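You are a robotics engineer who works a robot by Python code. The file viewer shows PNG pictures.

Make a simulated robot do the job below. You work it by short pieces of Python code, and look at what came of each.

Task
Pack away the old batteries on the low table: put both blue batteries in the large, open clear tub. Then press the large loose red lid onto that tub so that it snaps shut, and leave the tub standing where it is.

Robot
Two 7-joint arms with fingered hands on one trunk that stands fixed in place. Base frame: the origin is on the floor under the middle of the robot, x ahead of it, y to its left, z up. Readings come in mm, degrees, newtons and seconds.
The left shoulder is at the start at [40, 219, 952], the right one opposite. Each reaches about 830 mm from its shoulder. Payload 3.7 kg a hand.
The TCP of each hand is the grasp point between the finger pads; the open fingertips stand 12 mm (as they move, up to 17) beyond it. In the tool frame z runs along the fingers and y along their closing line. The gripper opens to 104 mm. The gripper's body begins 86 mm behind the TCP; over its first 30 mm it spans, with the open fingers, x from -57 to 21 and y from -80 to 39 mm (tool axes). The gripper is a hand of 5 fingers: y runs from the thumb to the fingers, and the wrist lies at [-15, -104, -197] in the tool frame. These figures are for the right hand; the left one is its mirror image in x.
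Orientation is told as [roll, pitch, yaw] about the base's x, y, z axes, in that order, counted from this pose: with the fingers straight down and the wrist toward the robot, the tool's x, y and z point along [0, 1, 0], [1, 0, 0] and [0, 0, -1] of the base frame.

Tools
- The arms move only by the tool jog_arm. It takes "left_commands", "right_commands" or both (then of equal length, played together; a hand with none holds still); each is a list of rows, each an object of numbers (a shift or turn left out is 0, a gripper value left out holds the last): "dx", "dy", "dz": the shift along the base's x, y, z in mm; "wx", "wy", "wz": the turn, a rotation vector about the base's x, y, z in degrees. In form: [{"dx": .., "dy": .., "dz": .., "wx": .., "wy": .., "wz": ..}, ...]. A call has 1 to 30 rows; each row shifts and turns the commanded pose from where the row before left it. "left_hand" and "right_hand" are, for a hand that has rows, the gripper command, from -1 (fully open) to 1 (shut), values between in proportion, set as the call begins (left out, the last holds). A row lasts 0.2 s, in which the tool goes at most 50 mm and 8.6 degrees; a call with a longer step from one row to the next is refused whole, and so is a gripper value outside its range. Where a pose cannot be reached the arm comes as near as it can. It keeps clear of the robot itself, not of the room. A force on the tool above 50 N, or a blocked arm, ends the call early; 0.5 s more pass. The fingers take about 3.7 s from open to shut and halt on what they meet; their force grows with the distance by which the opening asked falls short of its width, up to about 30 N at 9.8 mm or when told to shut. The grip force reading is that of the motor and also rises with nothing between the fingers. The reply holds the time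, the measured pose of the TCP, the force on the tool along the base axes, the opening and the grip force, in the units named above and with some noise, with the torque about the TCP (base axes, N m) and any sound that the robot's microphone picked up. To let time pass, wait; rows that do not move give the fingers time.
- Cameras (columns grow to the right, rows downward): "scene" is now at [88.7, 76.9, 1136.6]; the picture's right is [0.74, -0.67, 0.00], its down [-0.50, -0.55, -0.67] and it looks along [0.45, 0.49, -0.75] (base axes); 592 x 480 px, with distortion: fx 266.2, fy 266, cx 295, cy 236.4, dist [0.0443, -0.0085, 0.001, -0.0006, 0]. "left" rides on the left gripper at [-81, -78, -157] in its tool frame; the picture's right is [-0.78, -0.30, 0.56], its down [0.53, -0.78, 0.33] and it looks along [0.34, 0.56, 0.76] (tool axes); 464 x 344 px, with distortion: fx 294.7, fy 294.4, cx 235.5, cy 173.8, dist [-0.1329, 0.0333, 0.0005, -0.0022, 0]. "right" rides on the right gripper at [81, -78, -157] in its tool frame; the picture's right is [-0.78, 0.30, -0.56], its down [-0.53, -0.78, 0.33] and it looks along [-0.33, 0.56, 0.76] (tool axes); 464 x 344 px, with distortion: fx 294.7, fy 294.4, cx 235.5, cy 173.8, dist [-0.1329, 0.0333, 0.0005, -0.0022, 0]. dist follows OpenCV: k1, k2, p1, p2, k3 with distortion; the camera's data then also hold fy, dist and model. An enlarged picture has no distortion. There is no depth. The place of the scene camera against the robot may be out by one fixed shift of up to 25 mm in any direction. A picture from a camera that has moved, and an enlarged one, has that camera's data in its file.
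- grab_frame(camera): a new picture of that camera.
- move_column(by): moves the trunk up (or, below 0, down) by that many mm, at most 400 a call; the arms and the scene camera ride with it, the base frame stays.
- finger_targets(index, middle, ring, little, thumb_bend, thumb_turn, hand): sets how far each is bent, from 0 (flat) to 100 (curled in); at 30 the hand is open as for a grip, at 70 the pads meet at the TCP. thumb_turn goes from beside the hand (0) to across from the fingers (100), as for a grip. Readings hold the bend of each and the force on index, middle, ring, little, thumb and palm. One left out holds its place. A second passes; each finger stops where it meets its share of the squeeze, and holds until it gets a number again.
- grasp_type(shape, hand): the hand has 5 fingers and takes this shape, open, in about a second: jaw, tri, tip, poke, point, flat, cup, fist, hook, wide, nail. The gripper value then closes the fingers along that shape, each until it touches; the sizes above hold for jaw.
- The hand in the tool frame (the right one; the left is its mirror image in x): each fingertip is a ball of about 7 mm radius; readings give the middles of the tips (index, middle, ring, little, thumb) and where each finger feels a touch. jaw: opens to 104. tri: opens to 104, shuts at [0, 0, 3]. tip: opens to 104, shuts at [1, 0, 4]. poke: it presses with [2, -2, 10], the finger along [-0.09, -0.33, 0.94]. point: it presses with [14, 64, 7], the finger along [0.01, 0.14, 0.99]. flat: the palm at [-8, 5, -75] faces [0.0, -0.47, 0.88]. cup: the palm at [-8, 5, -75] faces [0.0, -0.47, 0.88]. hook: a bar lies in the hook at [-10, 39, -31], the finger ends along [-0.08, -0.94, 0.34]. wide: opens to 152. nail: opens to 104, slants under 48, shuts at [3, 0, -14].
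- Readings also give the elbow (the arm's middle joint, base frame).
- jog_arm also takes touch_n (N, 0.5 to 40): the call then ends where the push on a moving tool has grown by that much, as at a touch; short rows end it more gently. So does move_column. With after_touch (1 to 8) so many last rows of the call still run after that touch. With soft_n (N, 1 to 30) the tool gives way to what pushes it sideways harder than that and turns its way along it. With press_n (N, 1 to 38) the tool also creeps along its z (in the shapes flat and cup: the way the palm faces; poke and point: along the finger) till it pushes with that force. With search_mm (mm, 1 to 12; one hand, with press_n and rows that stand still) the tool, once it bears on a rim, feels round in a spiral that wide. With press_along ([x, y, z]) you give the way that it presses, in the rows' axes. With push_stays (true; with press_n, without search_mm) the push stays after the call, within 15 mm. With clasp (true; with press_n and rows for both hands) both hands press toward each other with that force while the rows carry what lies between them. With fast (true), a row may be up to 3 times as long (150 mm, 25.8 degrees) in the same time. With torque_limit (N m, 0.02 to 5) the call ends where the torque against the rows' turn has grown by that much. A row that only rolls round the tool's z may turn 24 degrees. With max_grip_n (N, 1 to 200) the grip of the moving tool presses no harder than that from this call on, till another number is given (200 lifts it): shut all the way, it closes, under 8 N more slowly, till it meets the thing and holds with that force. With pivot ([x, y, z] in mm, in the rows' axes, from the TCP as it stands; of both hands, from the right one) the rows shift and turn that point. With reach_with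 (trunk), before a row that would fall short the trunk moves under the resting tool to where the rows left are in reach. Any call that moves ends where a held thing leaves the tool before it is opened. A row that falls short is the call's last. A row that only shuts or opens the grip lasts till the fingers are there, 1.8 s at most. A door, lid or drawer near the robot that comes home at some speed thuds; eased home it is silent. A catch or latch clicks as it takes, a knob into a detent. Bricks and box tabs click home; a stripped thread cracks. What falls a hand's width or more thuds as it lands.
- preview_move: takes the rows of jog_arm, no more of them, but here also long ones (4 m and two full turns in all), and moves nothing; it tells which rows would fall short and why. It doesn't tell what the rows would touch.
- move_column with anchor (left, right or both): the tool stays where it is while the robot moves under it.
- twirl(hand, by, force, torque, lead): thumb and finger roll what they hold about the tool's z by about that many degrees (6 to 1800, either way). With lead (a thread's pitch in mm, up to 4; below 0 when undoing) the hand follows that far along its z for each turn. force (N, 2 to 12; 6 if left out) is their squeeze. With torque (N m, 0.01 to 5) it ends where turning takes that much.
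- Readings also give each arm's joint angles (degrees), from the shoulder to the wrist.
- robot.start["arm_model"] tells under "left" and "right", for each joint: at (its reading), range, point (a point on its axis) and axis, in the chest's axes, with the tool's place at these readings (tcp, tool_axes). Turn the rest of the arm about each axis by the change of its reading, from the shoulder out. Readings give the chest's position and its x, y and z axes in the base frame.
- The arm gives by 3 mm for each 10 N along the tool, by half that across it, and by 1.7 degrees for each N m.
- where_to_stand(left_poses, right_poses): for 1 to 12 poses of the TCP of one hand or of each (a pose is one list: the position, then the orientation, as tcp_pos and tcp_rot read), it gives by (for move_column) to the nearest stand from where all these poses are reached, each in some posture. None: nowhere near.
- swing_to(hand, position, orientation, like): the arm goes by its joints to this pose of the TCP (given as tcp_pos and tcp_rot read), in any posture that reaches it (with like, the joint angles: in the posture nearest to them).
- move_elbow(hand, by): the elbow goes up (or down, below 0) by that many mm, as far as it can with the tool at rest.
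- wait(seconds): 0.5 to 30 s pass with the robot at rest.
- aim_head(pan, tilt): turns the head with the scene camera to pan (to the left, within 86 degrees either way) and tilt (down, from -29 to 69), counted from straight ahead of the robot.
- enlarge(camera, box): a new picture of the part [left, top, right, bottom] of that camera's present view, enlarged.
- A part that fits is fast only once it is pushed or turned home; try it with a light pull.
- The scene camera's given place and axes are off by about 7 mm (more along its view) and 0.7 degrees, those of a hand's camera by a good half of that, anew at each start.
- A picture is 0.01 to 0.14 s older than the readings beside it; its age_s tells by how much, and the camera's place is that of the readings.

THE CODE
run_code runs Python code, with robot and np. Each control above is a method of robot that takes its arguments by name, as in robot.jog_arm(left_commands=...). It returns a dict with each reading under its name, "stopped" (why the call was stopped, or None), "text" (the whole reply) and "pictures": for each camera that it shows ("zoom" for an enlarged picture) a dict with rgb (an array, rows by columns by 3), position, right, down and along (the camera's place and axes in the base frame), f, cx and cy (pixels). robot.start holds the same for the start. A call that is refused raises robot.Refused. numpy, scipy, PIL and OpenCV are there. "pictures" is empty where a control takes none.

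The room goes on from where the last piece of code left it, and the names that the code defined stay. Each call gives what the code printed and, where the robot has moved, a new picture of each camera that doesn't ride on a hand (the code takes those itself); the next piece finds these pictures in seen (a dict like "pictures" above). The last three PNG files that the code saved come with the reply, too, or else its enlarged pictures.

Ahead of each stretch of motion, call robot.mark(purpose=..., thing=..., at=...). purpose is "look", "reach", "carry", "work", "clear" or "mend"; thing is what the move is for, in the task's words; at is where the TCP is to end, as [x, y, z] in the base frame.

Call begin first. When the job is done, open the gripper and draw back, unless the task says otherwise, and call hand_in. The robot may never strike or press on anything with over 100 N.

Request:
begin()

```text
The code runs in /workdir/runs/start0.
t: 0.0
left_tcp_pos: [341.4, 500.1, 775.1]
left_tcp_rot: [-0.1, 0.0, 0.0]
left_contact_force: [1.0, -0.6, -0.6]
left_torque: [0.0, 0.0, 0.0]
left_finger_gap: 103.4
left_gripper_force: 0.0
left_shape: jaw
left_bend: [30.0, 30.0, 30.0, 30.0, 30.0, 97.0]
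left_finger forces: [0.0, 0.0, 0.1, 0.0, 0.0, 0.0]
left_fingertips: [[-5.5, 57.1, 2.9], [11.1, 59.2, 3.8], [28.7, 59.7, -0.1], [43.0, 56.7, -19.0], [0.0, -59.0, 1.7]]
left_joint angles: [-10.0, 53.5, 49.1, 116.8, 66.7, -97.2, -2.3]
left_elbow: [22.7, 483.6, 776.0]
right_tcp_pos: [583.1, 2.0, 833.0]
right_tcp_rot: [-0.1, 0.1, 0.2]
right_contact_force: [0.5, 0.4, 0.5]
right_torque: [0.02, 0.0, 0.0]
right_finger_gap: 103.7
right_gripper_force: 0.1
right_shape: jaw
right_bend: [30.0, 30.0, 30.0, 30.0, 30.0, 97.0]
right_finger forces: [0.0, 0.0, 0.0, 0.0, 0.0, 0.0]
right_fingertips: [[5.3, 58.3, 2.1], [-11.0, 58.6, 4.4], [-27.9, 58.8, -0.8], [-43.5, 57.2, -19.3], [-0.2, -58.9, 2.1]]
right_joint angles: [93.0, 13.4, -79.4, 81.1, -122.8, 86.5, -114.4]
right_elbow: [354.4, -276.2, 974.9]
trunk travel left (down, up): [-189.0, 282.0]
chest position: [-0.2, 2.8, 951.8]
chest axes: [[1.0, 0.0004, -0.0008], [-0.0004, 1.0, -0.002], [0.0008, 0.002, 1.0]]
head pan, tilt: [47.7, 48.1]
at 0 s; pictures: scene
```

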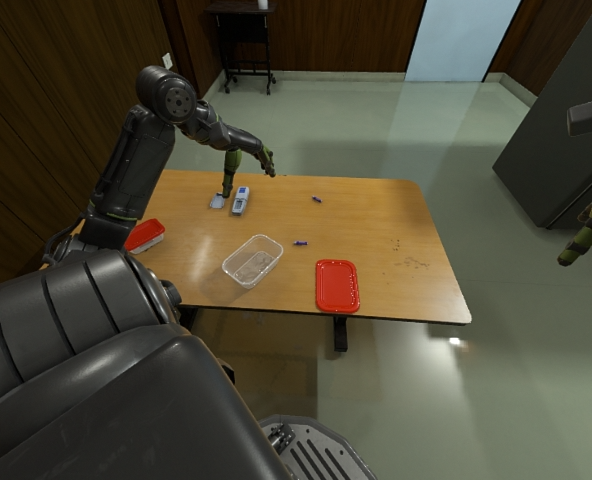

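```python
from PIL import Image
import json
s=robot.start
print(s.keys())
p=s['pictures']['scene']
print({k:v for k,v in p.items() if k!='rgb'})
print(s['arm_model'])
z=robot.enlarge(camera='scene',box=[190,160,390,322])
print({k:v for k,v in z['pictures']['zoom'].items() if k!='rgb'}, z['pictures']['zoom']['rgb'].shape)
Image.fromarray(z['pictures']['zoom']['rgb']).save('z0.png')
l=robot.grab_frame(camera='left')
Image.fromarray(l['pictures']['left']['rgb']).save('l0.png')
print({k:v for k,v in l['pictures']['left'].items() if k!='rgb'})
r=robot.grab_frame(camera='right')
Image.fromarray(r['pictures']['right']['rgb']).save('r0.png')
```

```text
dict_keys(['stopped', 'text', 't', 'left_tcp_pos', 'left_tcp_rot', 'left_contact_force', 'left_torque', 'left_finger_gap', 'left_gripper_force', 'left_shape', 'left_bend', 'left_finger forces', 'left_fingertips', 'left_joint angles', 'left_elbow', 'right_tcp_pos', 'right_tcp_rot', 'right_contact_force', 'right_torque', 'right_finger_gap', 'right_gripper_force', 'right_shape', 'right_bend', 'right_finger forces', 'right_fingertips', 'right_joint angles', 'right_elbow', 'trunk travel left (down, up)', 'chest position', 'chest axes', 'head pan, tilt', 'pictures', 'arm_model'])
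{'position': array([  88.7,   76.9, 1136.6]), 'right': array([ 0.7403, -0.6723,  0.0008]), 'down': array([-0.5006, -0.552 , -0.6668]), 'along': array([ 0.4488,  0.4932, -0.7452]), 'f': 266.2, 'cx': 295.0, 'cy': 236.4, 'fy': 266.0, 'dist': array([ 0.0443, -0.0085,  0.001 , -0.0006,  0.    ]), 'model': 'radial', 'age_s': 0.029}
{'left': {'at': [-9.95, 53.48, 49.09, 116.82, 66.7, -97.24, -2.25], 'range': [[-66.0, 170.0], [-23.0, 147.0], [-147.0, 147.0], [2.0, 144.0], [-164.0, 164.0], [-115.0, 115.0], [-172.0, 172.0]], 'point': [[39.3, 148.7, 0.9], [39.3, 217.2, 1.1], [29.5, 293.8, -54.6], [21.8, 481.5, -174.6], [93.7, 503.4, -115.3], [236.2, 510.8, 23.7], [269.3, 511.0, -20.2]], 'axis': [[0.0, -1.0, -0.002], [0.9851, 0.0003, -0.1721], [0.1024, -0.8049, 0.5846], [0.6538, -0.3884, -0.6494], [-0.7152, -0.0372, -0.6979], [0.0318, -0.9993, 0.0207], [-0.6024, -0.0026, 0.7982]], 'slides': [False, False, False, False, False, False, False], 'tcp': [340.8, 496.5, -173.5], 'tool_axes': [[-0.0004, 1.0, 0.003], [1.0, 0.0004, 0.0008], [0.0008, 0.003, -1.0]]}, 'right': {'at': [93.04, 13.41, -79.42, 81.11, -122.77, 86.54, -114.45], 'range': [[-66.0, 170.0], [-23.0, 147.0], [-147.0, 147.0], [2.0, 144.0], [-164.0, 164.0], [-115.0, 115.0], [-172.0, 172.0]], 'point': [[39.3, -152.5, 0.3], [39.3, -221.0, 0.2], [131.7, -243.1, 5.1], [351.7, -275.5, 20.6], [404.5, -197.9, 40.0], [477.2, -17.1, 80.5], [510.4, -16.9, 36.6]], 'axis': [[0.0, -1.0, -0.002], [0.0537, 0.002, -0.9986], [0.9713, -0.232, 0.0518], [-0.0953, -0.1806, 0.9789], [0.3653, 0.9085, 0.2032], [-0.7271, 0.4147, -0.5472], [0.6023, 0.0028, -0.7982]], 'slides': [False, False, False, False, False, False, False], 'tcp': [581.8, -1.4, -116.7], 'tool_axes': [[-0.0009, 1.0, 0.0029], [1.0, 0.0009, 0.0007], [0.0007, 0.0029, -1.0]]}}
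{'position': array([  88.7,   76.9, 1136.6]), 'right': array([ 0.7403, -0.6723,  0.0008]), 'down': array([-0.5006, -0.552 , -0.6668]), 'along': array([ 0.4488,  0.4932, -0.7452]), 'f': 792.8, 'cx': 310.4, 'cy': 227.9, 'age_s': 0.029} (483, 592, 3)
{'position': array([263.8, 419.7, 932.2]), 'right': array([-0.296 , -0.7768, -0.5559]), 'down': array([-0.777 ,  0.5344, -0.3328]), 'along': array([ 0.5556,  0.3334, -0.7617]), 'f': 294.7, 'cx': 235.5, 'cy': 173.8, 'fy': 294.4, 'dist': array([-0.1329,  0.0333,  0.0005, -0.0022,  0.    ]), 'model': 'radial', 'age_s': 0.054}
at 0 s; pictures: z0.png, l0.png, r0.png
```

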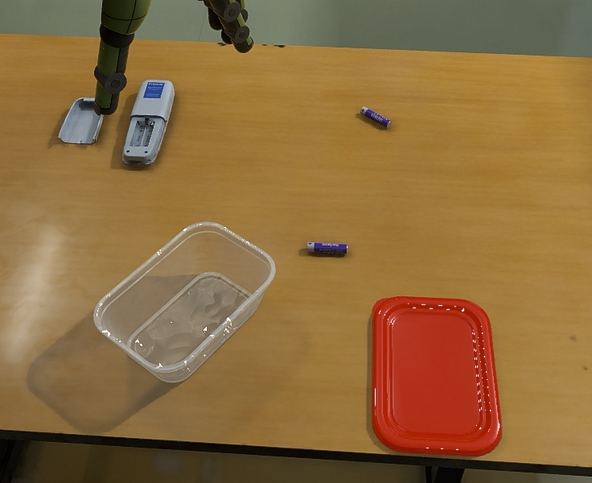

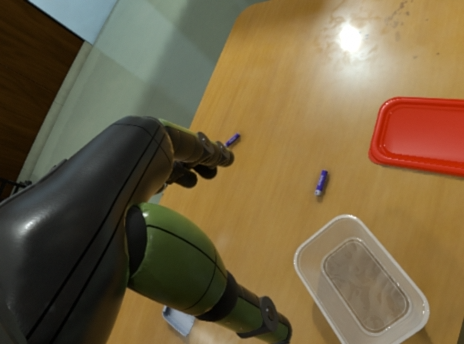

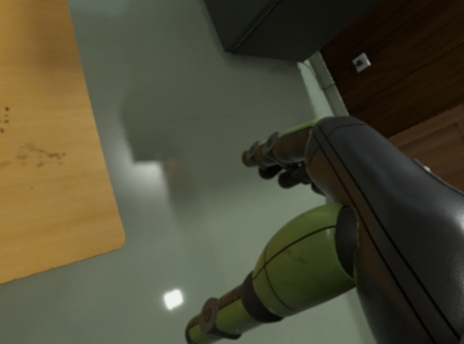

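```python
import cv2
from scipy.spatial.transform import Rotation as Rot
def ray(p,u,v):
    if 'dist' in p:
        K=np.array([[p['f'],0,p['cx']],[0,p.get('fy',p['f']),p['cy']],[0,0,1.]])
        x,y=cv2.undistortPointsIter(np.array([[[u,v]]],float),K,np.array(p['dist']),None,None,(3,100,1e-9))[0,0]
    else:
        x=(u-p['cx'])/p['f']; y=(v-p['cy'])/p['f']
    d=x*p['right']+y*p['down']+p['along']
    return np.array(p['position'],float),d/np.linalg.norm(d)
def onz(p,u,v,z):
    o,d=ray(p,u,v); return o+d*(z-o[2])/d[2]
def tri(obs):
    A=np.zeros((3,3));b=np.zeros(3);rs=[]
    for p,u,v in obs:
        o,d=ray(p,u,v);M=np.eye(3)-np.outer(d,d);A+=M;b+=M@o;rs.append((o,M))
    X=np.linalg.solve(A,b)
    return X,[round(float(np.linalg.norm(M@(X-o))),1) for o,M in rs]
def proj(p,X):
    X=np.atleast_2d(np.array(X,float))-p['position']
    c=np.stack([X@p['right'],X@p['down'],X@p['along']],1)
    if 'dist' in p:
        K=np.array([[p['f'],0,p['cx']],[0,p.get('fy',p['f']),p['cy']],[0,0,1.]])
        return cv2.projectPoints(c,np.zeros(3),np.zeros(3),K,np.array(p['dist']))[0][:,0]
    return np.stack([p['cx']+p['f']*c[:,0]/c[:,2],p['cy']+p['f']*c[:,1]/c[:,2]],1)
def zoom(cam,box,name=None):
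    z=robot.enlarge(camera=cam,box=box)['pictures']['zoom']
    if name: Image.fromarray(z['rgb']).save(name)
    return z
def grab(cam,name=None,scale=2):
    z=robot.grab_frame(camera=cam)['pictures'][cam]
    if name:
        im=Image.fromarray(z['rgb']); im.resize((im.width*scale,im.height*scale),Image.BICUBIC).save(name)
    return z
np.set_printoptions(precision=1,suppress=True)
S0=p; L0=l['pictures']['left']; Z0=z['pictures']['zoom']; R0=r['pictures']['right']
zs_tub=zoom('scene',[215,222,315,302],'a.png')
zl_tub=zoom('left',[270,160,464,344],'b.png')
zs_lid=zoom('scene',[295,250,380,320],'c.png')
```

```text
at 0 s; pictures: a.png, b.png, c.png
```

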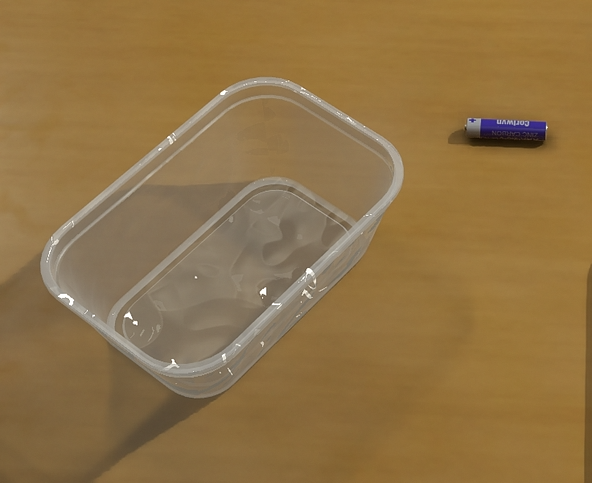

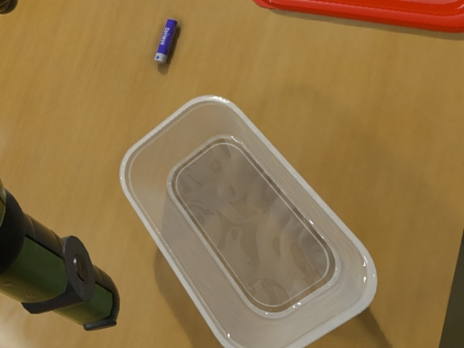

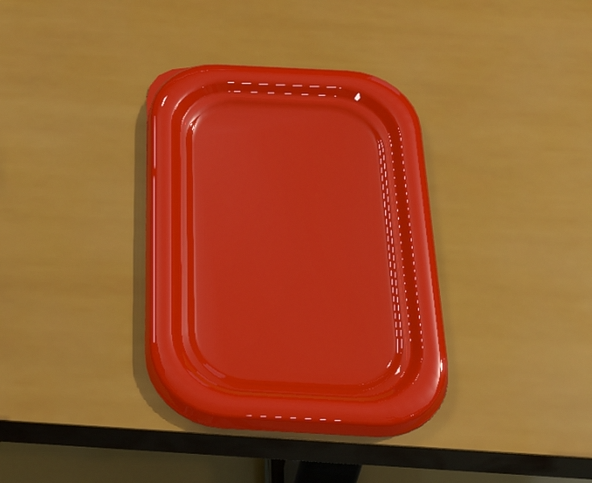

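```python
print(tri([(zs_tub,465,128),(zl_tub,160,60)]))
print(tri([(zs_tub,547,131),(zl_tub,173,21)]))
zs_b2=zoom('scene',[295,180,345,220],'a.png')
zl_b2=zoom('left',[205,115,265,165],'b.png')
zl_lid=zoom('left',[350,80,464,190],'c.png')
```

```text
(array([461.5, 491.8, 483. ]), [1.2, 1.2])
(array([493.5, 462.6, 479.2]), [0.5, 0.5])
at 0 s; pictures: a.png, b.png, c.png
```

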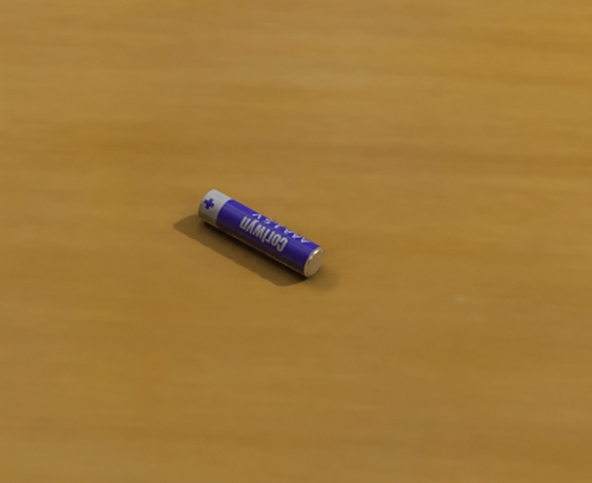

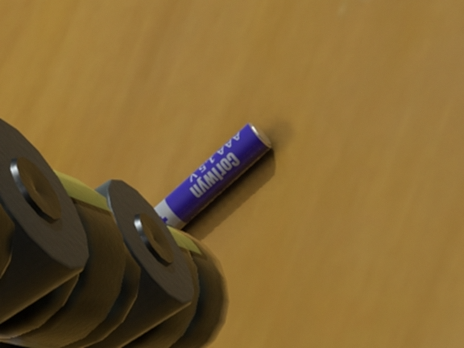

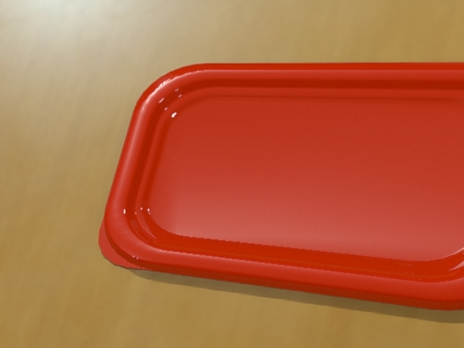

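```python
zs_rem=zoom('scene',[200,175,265,225],'a.png')
zs_o=zoom('scene',[30,160,230,320],'b.png')
zs_r=zoom('scene',[340,165,500,335],'c.png')
```

```text
at 0 s; pictures: a.png, b.png, c.png
```

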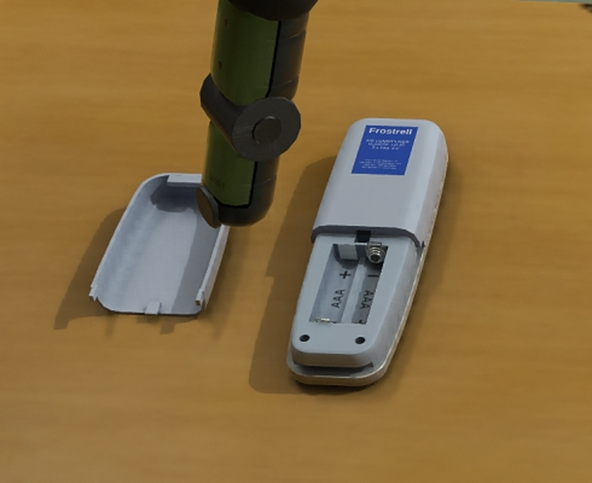

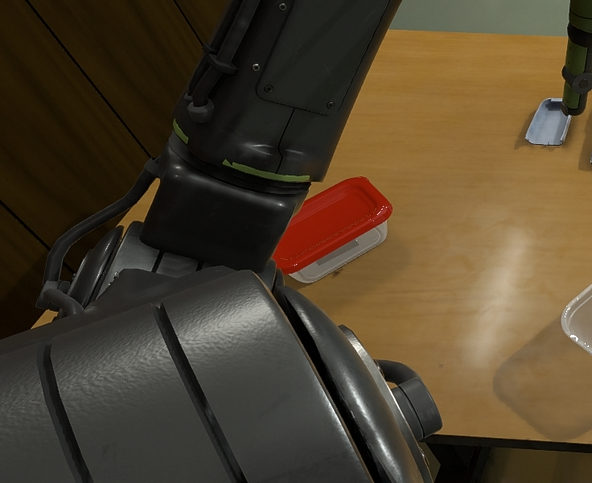

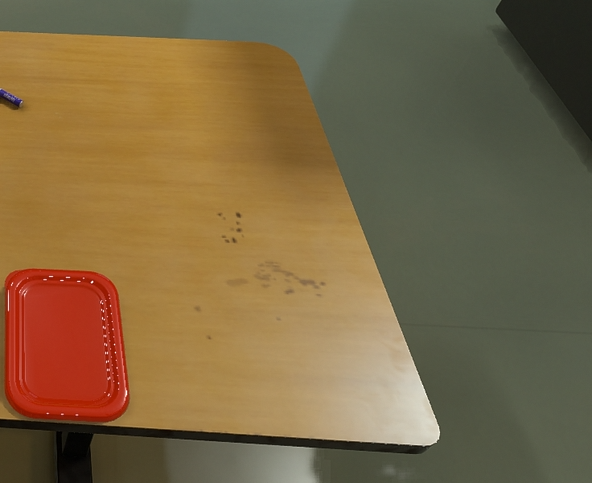

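```python
print(tri([(zs_b2,314,262),(zl_b2,260,137)]))
zs_st=zoom('scene',[380,230,440,285],'a.png')
zr_st=zoom('right',[0,90,100,200],'b.png')
zl_st=zoom('left',[310,0,430,90],'c.png')
```

```text
(array([682.6, 580.7, 470.5]), [0.5, 0.5])
at 0 s; pictures: a.png, b.png, c.png
```

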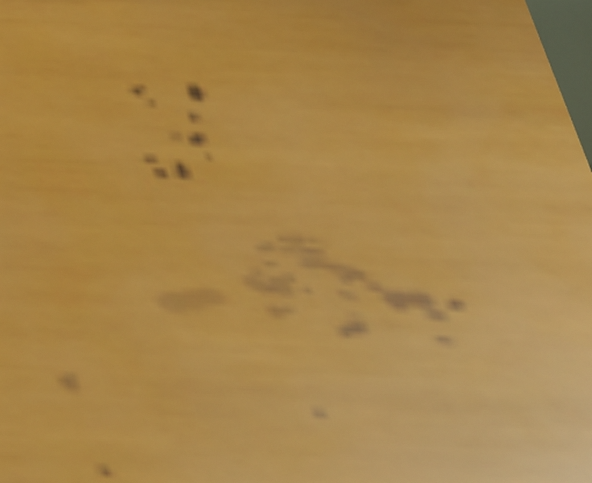

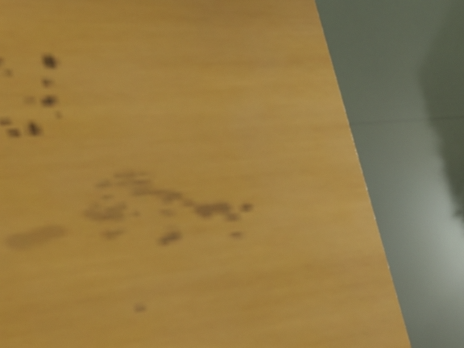

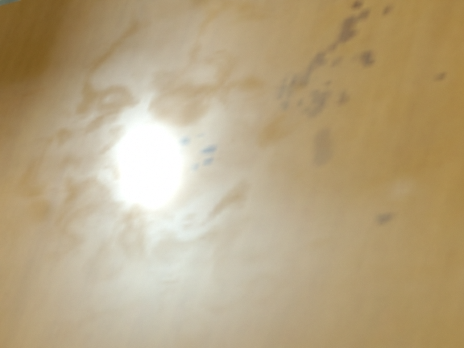

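```python
M=[((456,305),(247,207),(357,5)),((443,340),(237,235),(387,10)),((353,329),(170,238),(367,59)),((319,413),(140,308),(440,76))]
for a,b,c in M:
    print('all',tri([(zs_st,*a),(zr_st,*b),(zl_st,*c)]),'lr',tri([(zr_st,*b),(zl_st,*c)]),'sl',tri([(zs_st,*a),(zl_st,*c)]),'sr',tri([(zs_st,*a),(zr_st,*b)]))
print(tri([(zs_st,69,382),(zl_st,385,218)]))
print(tri([(zs_st,195,92),(zr_st,49,61)]))
```

```text
all (array([710.4, 162.1, 474.7]), [3.4, 3.1, 1.0]) lr (array([708.8, 164.1, 478.7]), [0.8, 0.8]) sl (array([714.1, 159.6, 470.4]), [1.4, 1.4]) sr (array([711.7, 162.5, 471.8]), [3.2, 3.2])
all (array([693.4, 157. , 475.2]), [3.2, 2.7, 1.2]) lr (array([692. , 158.9, 479.1]), [0.5, 0.5]) sl (array([696.5, 154.9, 471.5]), [1.6, 1.6]) sr (array([694.8, 157.5, 471.7]), [2.8, 2.8])
all (array([674. , 180.4, 475.6]), [3.3, 2.9, 1.0]) lr (array([672.7, 182.3, 479.2]), [0.6, 0.6]) sl (array([677.7, 178.1, 471. ]), [1.3, 1.3]) sr (array([674.7, 180.7, 473.4]), [3.1, 3.1])
all (array([635. , 169.3, 476.2]), [3.2, 2.6, 1.4]) lr (array([634.1, 171.1, 480. ]), [0.4, 0.4]) sl (array([638. , 167.2, 472.3]), [1.6, 1.6]) sr (array([635.8, 169.7, 473.1]), [2.7, 2.7])
(array([584.7, 230.4, 473.5]), [1.1, 1.1])
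(array([724.2, 277.4, 477.9]), [3.3, 3.3])
at 0 s; pictures: none, as the robot has not moved
```

```python
from scipy.optimize import least_squares
def rr_sd(P,cx,cy,th,a,b,r):
    c,s=np.cos(np.radians(th)),np.sin(np.radians(th))
    x=(P[:,0]-cx)*c+(P[:,1]-cy)*s; y=-(P[:,0]-cx)*s+(P[:,1]-cy)*c
    qx=np.abs(x)-a+r;qy=np.abs(y)-b+r
    return np.hypot(np.maximum(qx,0),np.maximum(qy,0))+np.minimum(np.maximum(qx,qy),0)-r
def rr_pts(cx,cy,th,a,b,r,z,n=10,m=12):
    P=[]
    cs=[(a-r,b-r,0),(-a+r,b-r,90),(-a+r,-b+r,180),(a-r,-b+r,270)]
    arcs=[[(x+r*np.cos(t),y+r*np.sin(t)) for t in np.radians(np.linspace(t0,t0+90,n))] for x,y,t0 in cs]
    for i in range(4):
        P+=arcs[i]
        p0=np.array(arcs[i][-1]);p1=np.array(arcs[(i+1)%4][0])
        P+=[tuple(p0+(p1-p0)*k/(m+1)) for k in range(1,m+1)]
    P=np.array(P);c,s=np.cos(np.radians(th)),np.sin(np.radians(th))
    return np.stack([cx+P[:,0]*c-P[:,1]*s,cy+P[:,0]*s+P[:,1]*c,np.full(len(P),z)],1)
def overlay(p,curves,name,scale=2):
    im=cv2.resize(p['rgb'],None,fx=scale,fy=scale,interpolation=cv2.INTER_CUBIC).copy()
    cols=[(0,255,0),(0,255,255),(255,255,0),(255,0,255),(255,255,255)]
    for i,C in enumerate(curves):
        for u,v in proj(p,C):
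            if abs(u)<1e4 and abs(v)<1e4: cv2.circle(im,(int(round((u+.5)*scale-.5)),int(round((v+.5)*scale-.5))),1 if len(C)>8 else 3,cols[i%5],-1)
    Image.fromarray(im).save(name)
ps=[(41,265),(50,240),(100,196),(168,136),(225,89),(260,77),(290,81),(340,108),(390,142),(403,172),(397,194),(45,286),(60,303),(100,333)]
pl=[(120,172),(126,153),(160,126),(192,100),(210,95),(232,102),(280,153),(330,209),(370,256),(377,280),(368,305),(335,329),(123,190),(165,257),(215,337)]
def res(q):
    A=np.array([onz(zs_tub,u,v,q[6]) for u,v in ps]+[onz(zl_tub,u,v,q[6]) for u,v in pl])
    return rr_sd(A,*q[:6])
f=least_squares(res,[330,480,0,75,50,20,540]);print(f.x,f.fun)
tub0=f.x
overlay(zs_tub,[rr_pts(*f.x)],'a.png');overlay(zl_tub,[rr_pts(*f.x)],'b.png')
ps2=[(146,150),(145,250),(146,350),(160,398),(200,424),(290,431),(385,436),(425,424),(447,385),(437,260),(422,130),(405,92),(365,72),(290,68),(215,65)]
for zz in (480,484):
    f=least_squares(lambda q:rr_sd(np.array([onz(zs_lid,u,v,zz) for u,v in ps2]),*q),[450,320,45,80,55,20]);print(zz,f.x,f.fun)
lid0=f.x
overlay(zl_lid,[rr_pts(*f.x,484)],'c.png')
for u,v in [(465,128),(547,131)]: print(onz(zs_tub,u,v,481))
for u,v in [(160,60),(173,21)]: print(onz(zl_tub,u,v,481))
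for u,v in [(206,204),(314,262)]: print(onz(zs_b2,u,v,481))
print(onz(zl_b2,260,137,481))
print('edge',[onz(Z0,u,v,476) for u,v in [(0,430),(300,446),(590,463)]])
```

```text
[310.  494.7  10.1  82.7  56.4  29.2 535.6] [-0.1 -0.  -0.6  0.5  0.1  0.5  0.3  1.3  0.1 -0.1  0.6  0.1  0.5  0.5
 -0.2 -0.1 -1.5 -0.5  0.2 -0.1 -0.  -0.2 -0.1  0.  -0.7 -0.3 -0.1 -0.2
  0.2]
480 [449.3 297.2  44.3  86.4  59.2  27.6] [ 0.3  0.3 -0.5 -0.1  0.1  0.2  0.1 -0.3 -0.7  0.3  0.1  0.5  0.2 -0.1
 -0.4]
484 [447.1 295.9  44.3  85.9  58.9  27.4] [ 0.3  0.3 -0.5 -0.1  0.1  0.2  0.1 -0.3 -0.7  0.3  0.1  0.5  0.2 -0.1
 -0.4]
[461.4 493.1 481. ]
[493.  461.6 481. ]
[463.7 491.9 481. ]
[492.1 462.5 481. ]
[668.6 616.1 481. ]
[673.9 573.  481. ]
[672.5 577.  481. ]
edge [array([111.3, 521.2, 476. ]), array([303.1, 326. , 476. ]), array([482.1, 141.7, 476. ])]
at 0 s; pictures: a.png, b.png, c.png
```

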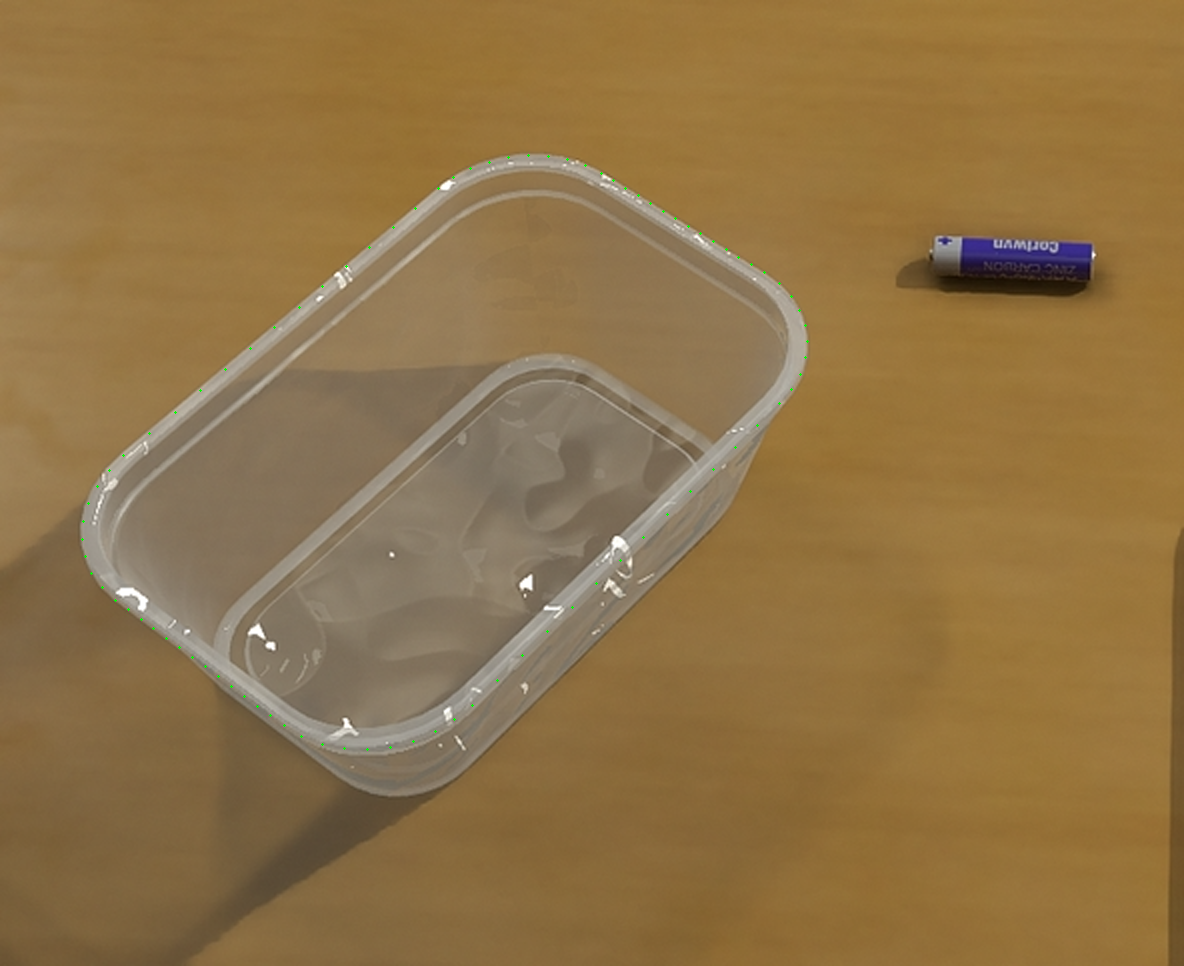

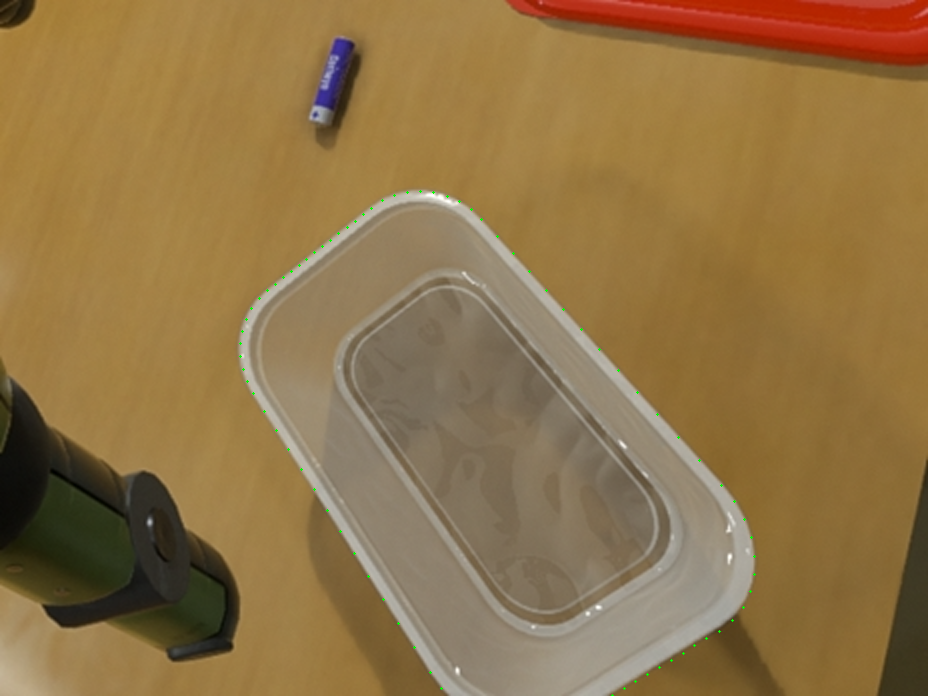

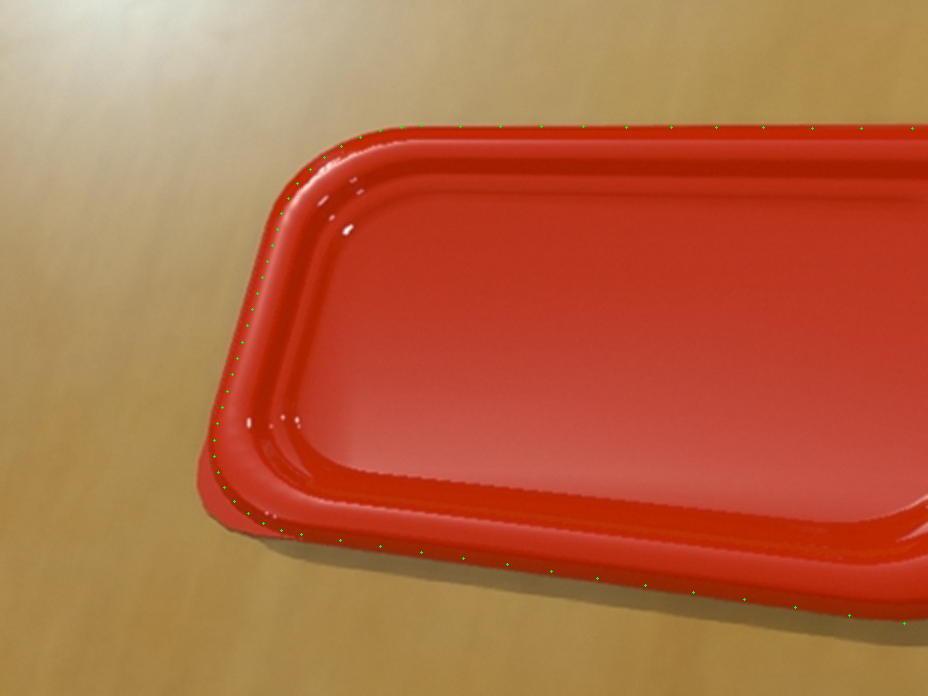

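```python
B=np.array([[0,1,0],[1,0,0],[0,0,-1.]]).T
def Rt(rpy): return Rot.from_euler('xyz',rpy,degrees=True).as_matrix()@B
def rpy(R): return Rot.from_matrix(R@B.T).as_euler('xyz',degrees=True)
def wts(*poses):
    try:
        r=robot.where_to_stand(left_poses=[list(map(float,q)) for q in poses]); return r['text']
    except robot.Refused as e: return 'REF '+str(e)
print(wts([477,477,480,0,0,45]))
for r_,p_,y_ in [(0,0,7),(0,-10,7),(0,-15,7),(0,-20,7),(20,0,7),(30,0,7),(40,0,7),(20,-5,7),(20,-10,7),(25,-8,7),(30,-5,7),(15,-10,15),(15,-12,7)]:
    w=np.array([671,595,482])+Rt([r_,p_,y_])@np.array([15,-104,-197])
    print((r_,p_,y_),round(np.linalg.norm(w-[39,220,763])),wts([671,595,482,r_,p_,y_]))
for q in ([447,296,484,0,0,-45.7],[447,296,484,0,0,134.3],[310,495,540,0,0,-80],[310,495,540,0,0,100],[310,495,500,0,0,10]): print(q,wts(q))
```

```text
by: 0.0
(0, 0, 7) 653 by: None
(0, -10, 7) 628 by: None
(0, -15, 7) 618 by: None
(0, -20, 7) 609 by: None
(20, 0, 7) 625 by: None
(30, 0, 7) 615 by: None
(40, 0, 7) 609 by: None
(20, -5, 7) 612 by: None
(20, -10, 7) 600 by: None
(25, -8, 7) 600 by: None
(30, -5, 7) 603 by: None
(15, -10, 15) 604 by: None
(15, -12, 7) 601 by: None
[447, 296, 484, 0, 0, -45.7] by: 0.0
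[447, 296, 484, 0, 0, 134.3] by: -100.0
[310, 495, 540, 0, 0, -80] by: -100.0
[310, 495, 540, 0, 0, 100] by: 0.0
[310, 495, 500, 0, 0, 10] by: 0.0
at 0 s; pictures: scene
```

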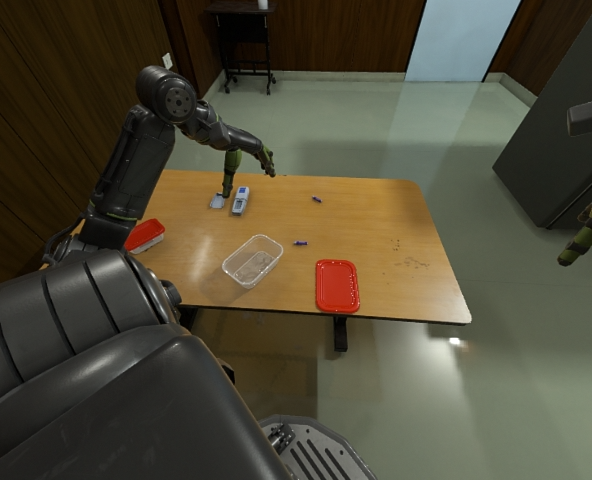

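```python
for r_,p_,y_ in [(0,-25,7),(0,-30,7),(0,-35,7),(0,-40,7),(20,-15,7),(20,-20,7),(30,-10,7),(30,-15,7),(30,-20,7),(40,-10,7),(40,-15,7),(0,-20,30),(0,-25,30),(0,-30,30),(20,-30,7),(20,-40,7)]:
    w=np.array([671,595,482])+Rt([r_,p_,y_])@np.array([15,-104,-197])
    print((r_,p_,y_),[round(np.linalg.norm(w-[39,220,zz])) for zz in (763,802,852)],wts([671,595,482,r_,p_,y_]))
for d in (150,200,250,300,350):
    r=robot.preview_move(left_commands=[dict(dx=d,dy=0,dz=0)])
    w=np.array([341.4+d-104,515,972]);print(d,np.linalg.norm(w-[39,220,952]),r['text'])
```

```text
(0, -25, 7) [603, 613, 630] by: None
(0, -30, 7) [598, 609, 628] by: None
(0, -35, 7) [595, 608, 627] by: None
(0, -40, 7) [594, 608, 629] by: None
(20, -15, 7) [590, 599, 615] by: None
(20, -20, 7) [581, 592, 608] by: None
(30, -10, 7) [592, 601, 617] by: None
(30, -15, 7) [583, 593, 610] by: None
(30, -20, 7) [575, 586, 604] by: None
(40, -10, 7) [589, 599, 616] by: None
(40, -15, 7) [581, 593, 611] by: None
(0, -20, 30) [585, 595, 611] by: None
(0, -25, 30) [577, 588, 605] by: None
(0, -30, 30) [570, 583, 602] by: None
(20, -30, 7) [570, 583, 602] by: None
(20, -40, 7) [567, 582, 604] by: None
150 456.9546585822274 every row is in reach
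left fingertips at the last pose, as now bent (base frame): [[549.0, 493.0, 773.0], [550.0, 510.0, 772.0], [551.0, 527.0, 776.0], [548.0, 542.0, 795.0], [432.0, 499.0, 774.0]]
200 496.1326032423186 every row is in reach
left fingertips at the last pose, as now bent (base frame): [[599.0, 493.0, 773.0], [600.0, 510.0, 772.0], [601.0, 527.0, 776.0], [598.0, 542.0, 795.0], [482.0, 499.0, 774.0]]
250 537.110379717242 every row is in reach
left fingertips at the last pose, as now bent (base frame): [[649.0, 493.0, 773.0], [650.0, 510.0, 772.0], [651.0, 527.0, 776.0], [648.0, 542.0, 795.0], [532.0, 499.0, 774.0]]
300 579.5063071270233 every row is in reach
left fingertips at the last pose, as now bent (base frame): [[699.0, 493.0, 773.0], [700.0, 510.0, 772.0], [701.0, 527.0, 776.0], [698.0, 542.0, 795.0], [582.0, 499.0, 774.0]]
350 623.0309462619011 left hand would fall short: row 1 (row 1: the arm is stretched; short by 12.0 mm and 0.0 degrees; no clear posture reaches the last pose from here; it does with the tool turned by [21.0, -21.0, 0.0] degrees about the base axes; with reach_with the robot looks for a place from which the rows are in reach)
left fingertips at the last pose, as now bent (base frame): [[749.0, 493.0, 773.0], [750.0, 510.0, 772.0], [751.0, 527.0, 776.0], [748.0, 542.0, 795.0], [632.0, 499.0, 774.0]]
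at 0 s; pictures: scene
```

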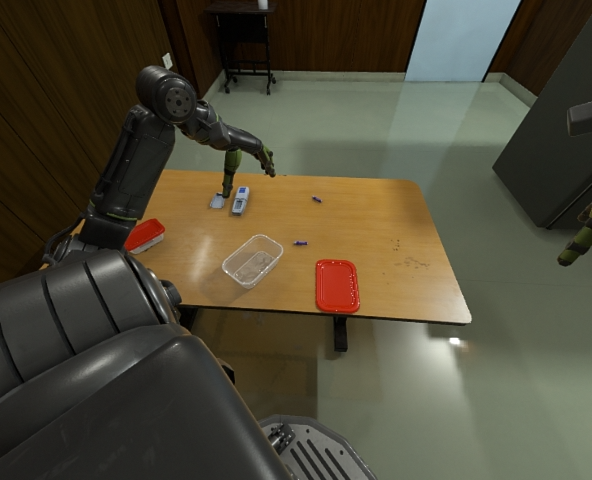

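```python
st=dict(robot.start)
def upd(r):
    global st
    st=r; return r
def cur(h='left'): return np.array(st[h+'_tcp_pos'],float),Rt(st[h+'_tcp_rot'])
def row(d,w): return dict(dx=float(d[0]),dy=float(d[1]),dz=float(d[2]),wx=float(w[0]),wy=float(w[1]),wz=float(w[2]))
def prev(poses,dz=0,h='left'):
    P,R=cur(h);rows=[]
    for q in poses:
        P2=np.array(q[:3],float)+[0,0,dz];R2=Rt(q[3:])
        rows.append(row(P2-P,Rot.from_matrix(R2@R.T).as_rotvec(degrees=True)));P,R=P2,R2
    try: return robot.preview_move(**{h+'_commands':rows})['text']
    except robot.Refused as e: return 'REF '+str(e)
for o in [(20,-10,7),(20,-6,10),(25,-5,10),(25,-8,10),(30,-3,10),(0,-15,20),(20,-8,15),(20,-8,20)]:
    w=np.array([671,595,482])+Rt(o)@np.array([14.3,-104.6,-197.2])
    print(o,round(np.linalg.norm(w-[39,220,764])),prev([[671,595,560,*o],[671,595,482,*o]],189))
print(prev([[477,477,586,0,0,45],[477,477,480,0,0,45],[477,477,580,0,0,45],[313,478,580,0,0,10],[313,478,490,0,0,10]],189))
print(prev([[447,296,586,0,0,-45.7],[447,296,470,0,0,-45.7],[447,296,570,0,0,-45.7],[310,495,570,0,0,-80],[310,495,525,0,0,-80]],189))
print(prev([[447,296,586,0,0,134.3],[447,296,470,0,0,134.3],[447,296,570,0,0,134.3],[310,495,570,0,0,100],[310,495,525,0,0,100]],189))
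```

```text
(20, -10, 7) 599 every row is in reach
left fingertips at the last pose, as now bent (base frame): [[729.0, 596.0, 678.0], [727.0, 612.0, 683.0], [725.0, 627.0, 692.0], [717.0, 633.0, 714.0], [614.0, 587.0, 660.0]]
(20, -6, 10) 609 every row is in reach
left fingertips at the last pose, as now bent (base frame): [[729.0, 599.0, 674.0], [727.0, 615.0, 679.0], [724.0, 630.0, 688.0], [718.0, 636.0, 711.0], [613.0, 584.0, 664.0]]
(25, -5, 10) 607 every row is in reach
left fingertips at the last pose, as now bent (base frame): [[729.0, 600.0, 672.0], [727.0, 615.0, 679.0], [724.0, 629.0, 689.0], [718.0, 633.0, 713.0], [613.0, 584.0, 665.0]]
(25, -8, 10) 600 every row is in reach
left fingertips at the last pose, as now bent (base frame): [[729.0, 600.0, 675.0], [726.0, 615.0, 682.0], [723.0, 629.0, 692.0], [716.0, 633.0, 715.0], [614.0, 584.0, 662.0]]
(30, -3, 10) 609 every row is in reach
left fingertips at the last pose, as now bent (base frame): [[729.0, 600.0, 670.0], [727.0, 615.0, 677.0], [725.0, 628.0, 690.0], [720.0, 630.0, 713.0], [613.0, 584.0, 668.0]]
(0, -15, 20) 601 every row is in reach
left fingertips at the last pose, as now bent (base frame): [[726.0, 607.0, 684.0], [722.0, 624.0, 684.0], [716.0, 640.0, 688.0], [703.0, 651.0, 706.0], [618.0, 574.0, 655.0]]
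(20, -8, 15) 605 every row is in reach
left fingertips at the last pose, as now bent (base frame): [[728.0, 604.0, 676.0], [724.0, 620.0, 681.0], [720.0, 634.0, 690.0], [712.0, 640.0, 713.0], [615.0, 579.0, 662.0]]
(20, -8, 20) 607 every row is in reach
left fingertips at the last pose, as now bent (base frame): [[727.0, 609.0, 676.0], [722.0, 625.0, 681.0], [717.0, 638.0, 690.0], [708.0, 643.0, 713.0], [616.0, 574.0, 662.0]]
every row is in reach
left fingertips at the last pose, as now bent (base frame): [[371.0, 481.0, 677.0], [369.0, 498.0, 676.0], [367.0, 515.0, 680.0], [362.0, 529.0, 699.0], [255.0, 466.0, 678.0]]
every row is in reach
left fingertips at the last pose, as now bent (base frame): [[314.0, 435.0, 712.0], [331.0, 437.0, 711.0], [348.0, 439.0, 715.0], [362.0, 445.0, 734.0], [300.0, 552.0, 713.0]]
left hand would fall short: row 2, 4 (row 2: joint 3, 7 at its end (1 is at the shoulder); short by 20.0 mm and 1.0 degrees; another posture of the arm reaches the last pose; with reach_with the robot looks for a place from which the rows are in reach)
left fingertips at the last pose, as now bent (base frame): [[306.0, 552.0, 712.0], [289.0, 550.0, 711.0], [272.0, 548.0, 715.0], [258.0, 542.0, 734.0], [320.0, 436.0, 713.0]]
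at 0 s; pictures: scene
```

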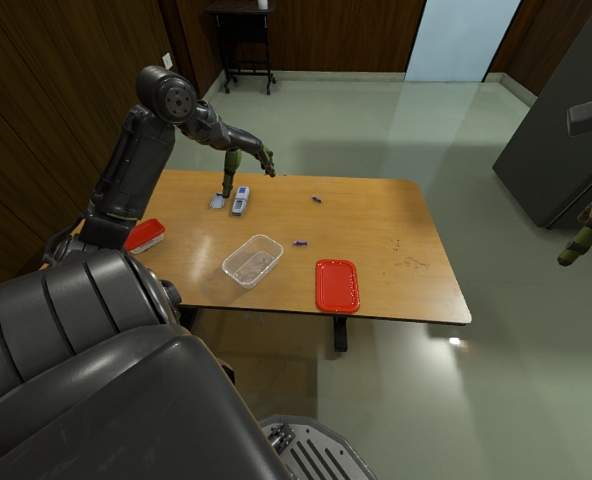

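```python
from scipy.spatial.transform import Slerp
def path_rows(target,via=(),step=35,astep=6,h='left',n=None,turn=(0,1),ease=True):
    """smooth Bezier path from the present pose to target (xyz+rpy); via = control points"""
    P0,R0_=cur(h);P1=np.array(target[:3],float);R1=Rt(target[3:]) if len(target)>3 else R0_
    C=np.array([P0,*[np.array(v,float) for v in via],P1])
    ts=np.linspace(0,1,400);Q=np.repeat(C[None],400,0)
    while Q.shape[1]>1: Q=Q[:,:-1]*(1-ts[:,None,None])+Q[:,1:]*ts[:,None,None]
    Q=Q[:,0];S=np.r_[0,np.cumsum(np.linalg.norm(np.diff(Q,axis=0),axis=1))]
    W=Rot.from_matrix(R1@R0_.T).as_rotvec(degrees=True)
    k=1.3 if ease else 1
    if n is None: n=int(np.ceil(max(k*S[-1]/step,k*np.linalg.norm(W)/astep/(turn[1]-turn[0]),1)))
    n=min(n,30)
    u=np.linspace(0,1,n+1)
    if ease: u=.5*u+.5*(1-np.cos(np.pi*u))/2
    Ps=np.stack([np.interp(u*S[-1],S,Q[:,i]) for i in range(3)],1)
    a=np.clip((u-turn[0])/(turn[1]-turn[0]),0,1)
    return [row(Ps[i+1]-Ps[i],W*(a[i+1]-a[i])) for i in range(n)]
def show(r=None,h='left'):
    r=r or st
    print('stopped:',r['stopped'],'t',r['t'])
    for line in r['text'].split('\n'):
        if not line.startswith(('right' if h=='left' else 'left','chest axes','head','t:','trunk')): print('  ',line)
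def jog(rows,h='left',grip=None,**kw):
    a={h+'_commands':rows}
    if grip is not None: a[h+'_hand']=float(grip)
    return upd(robot.jog_arm(**a,**kw))
def go(target,via=(),grip=None,h='left',step=35,astep=6,n=None,turn=(0,1),ease=True,**kw):
    return jog(path_rows(target,via,step,astep,h,n,turn,ease),h,grip,**kw)
def tips(h='left'):
    P,R=cur(h);return P+np.array(st[h+'_fingertips'])@R.T
robot.mark(purpose='reach',thing='near blue battery',at=[477,477,484])
upd(robot.grasp_type(shape='nail',hand='left'))
go([477,477,765,0,0,45],grip=0.52,step=20);show()
upd(robot.move_column(by=-189));show()
L1=grab('left','a.png')
```

```text
stopped: None t 4.1
   left_tcp_pos: [477.1, 475.3, 767.5]
   left_tcp_rot: [0.3, 0.1, 45.1]
   left_contact_force: [-0.5, -0.4, -0.5]
   left_torque: [0.0, 0.01, 0.05]
   left_finger_gap: 24.9
   left_gripper_force: 0.1
   left_shape: nail
   left_bend: [71.0, 93.0, 95.0, 96.0, 50.0, 100.0]
   left_finger forces: [0.0, 0.0, 0.0, 0.0, 0.0, 0.0]
   left_fingertips: [[-3.0, 19.0, -13.4], [8.4, -4.4, -47.3], [24.9, -6.9, -54.6], [36.2, -8.2, -62.4], [-2.7, -21.2, -15.5]]
   left_joint angles: [32.9, 58.0, -9.6, 105.8, 33.6, -102.6, 53.1]
   left_elbow: [146.0, 485.6, 819.1]
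   left joints allow a turn about the tool's z of: [140.0, -140.0]
   chest position: [1.4, 0.8, 952.3]
stopped: None t 7.0
   left_tcp_pos: [477.0, 474.7, 579.1]
   left_tcp_rot: [0.3, 0.1, 45.1]
   left_contact_force: [-0.1, -0.1, 0.1]
   left_torque: [-0.02, -0.01, -0.02]
   left_finger_gap: 24.9
   left_gripper_force: 0.0
   left_shape: nail
   left_bend: [71.0, 93.0, 95.0, 96.0, 50.0, 100.0]
   left_finger forces: [0.0, 0.0, 0.0, 0.0, 0.0, 0.1]
   left_fingertips: [[-3.0, 19.0, -13.4], [8.4, -4.4, -47.3], [24.9, -6.9, -54.6], [36.2, -8.2, -62.4], [-2.7, -21.2, -15.5]]
   left_joint angles: [33.4, 58.5, -10.2, 105.8, 34.2, -102.5, 53.5]
   left_elbow: [149.9, 490.9, 632.3]
   chest position: [1.0, 0.7, 763.6]
at 7 s; pictures: scene, a.png
```

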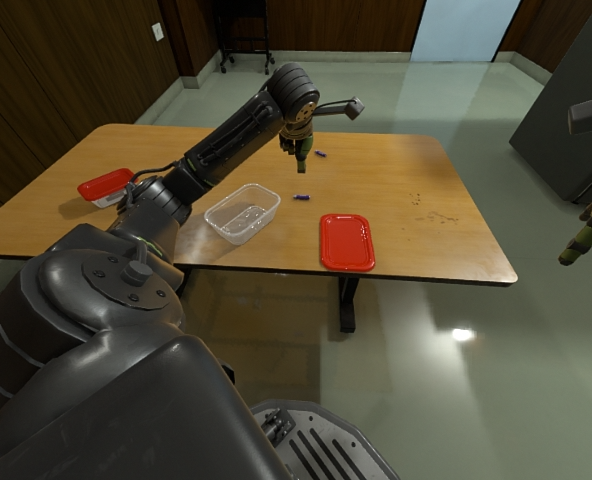

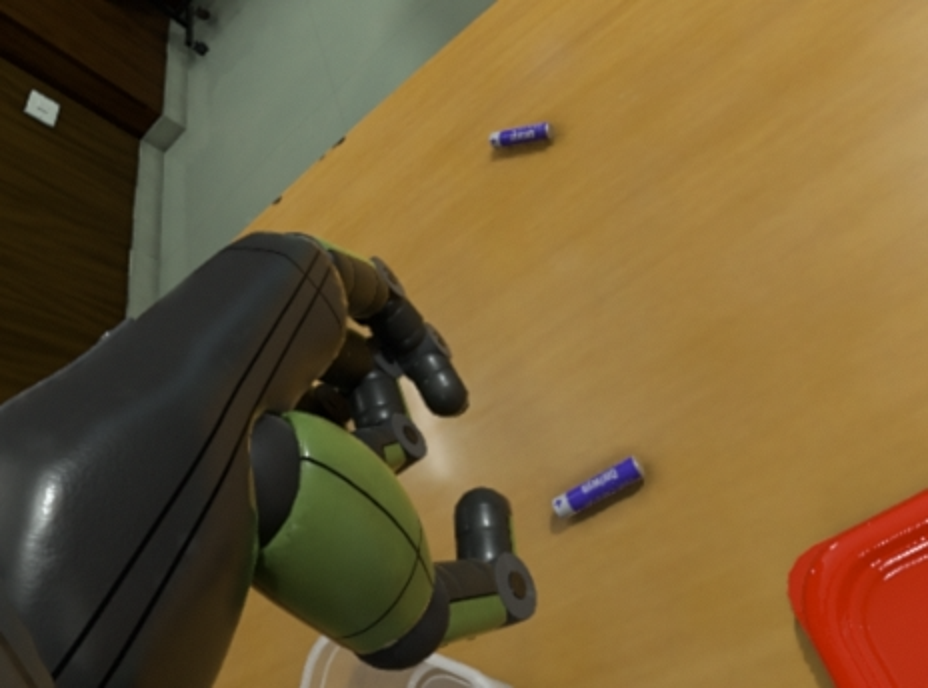

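```python
S1=seen['scene']; st1=dict(st)
def montage(zs,name,cols=2):
    W=max(z['rgb'].shape[1] for z in zs);H=max(z['rgb'].shape[0] for z in zs)
    W=600;H=500
    rows=(len(zs)+cols-1)//cols
    im=np.zeros((H*rows,W*cols,3),np.uint8)
    for i,z in enumerate(zs):
        a=z['rgb'];im[(i//cols)*H:(i//cols)*H+a.shape[0],(i%cols)*W:(i%cols)*W+a.shape[1]]=a
    Image.fromarray(im).save(name)
l1a=zoom('left',[265,218,335,270]);l1b=zoom('left',[230,45,290,90]);l1c=zoom('left',[170,170,300,290])
s1a=zoom('scene',[280,180,324,214]);s1b=zoom('scene',[285,135,340,180]);s1t=zoom('scene',[195,175,290,250]);s1l=zoom('scene',[305,205,390,280])
l1l=zoom('left',[370,235,464,344])
montage([l1a,l1b,s1a,s1b],'a.png');montage([l1c,l1l,s1t,s1l],'b.png')
```

```text
at 7 s; pictures: a.png, b.png
```

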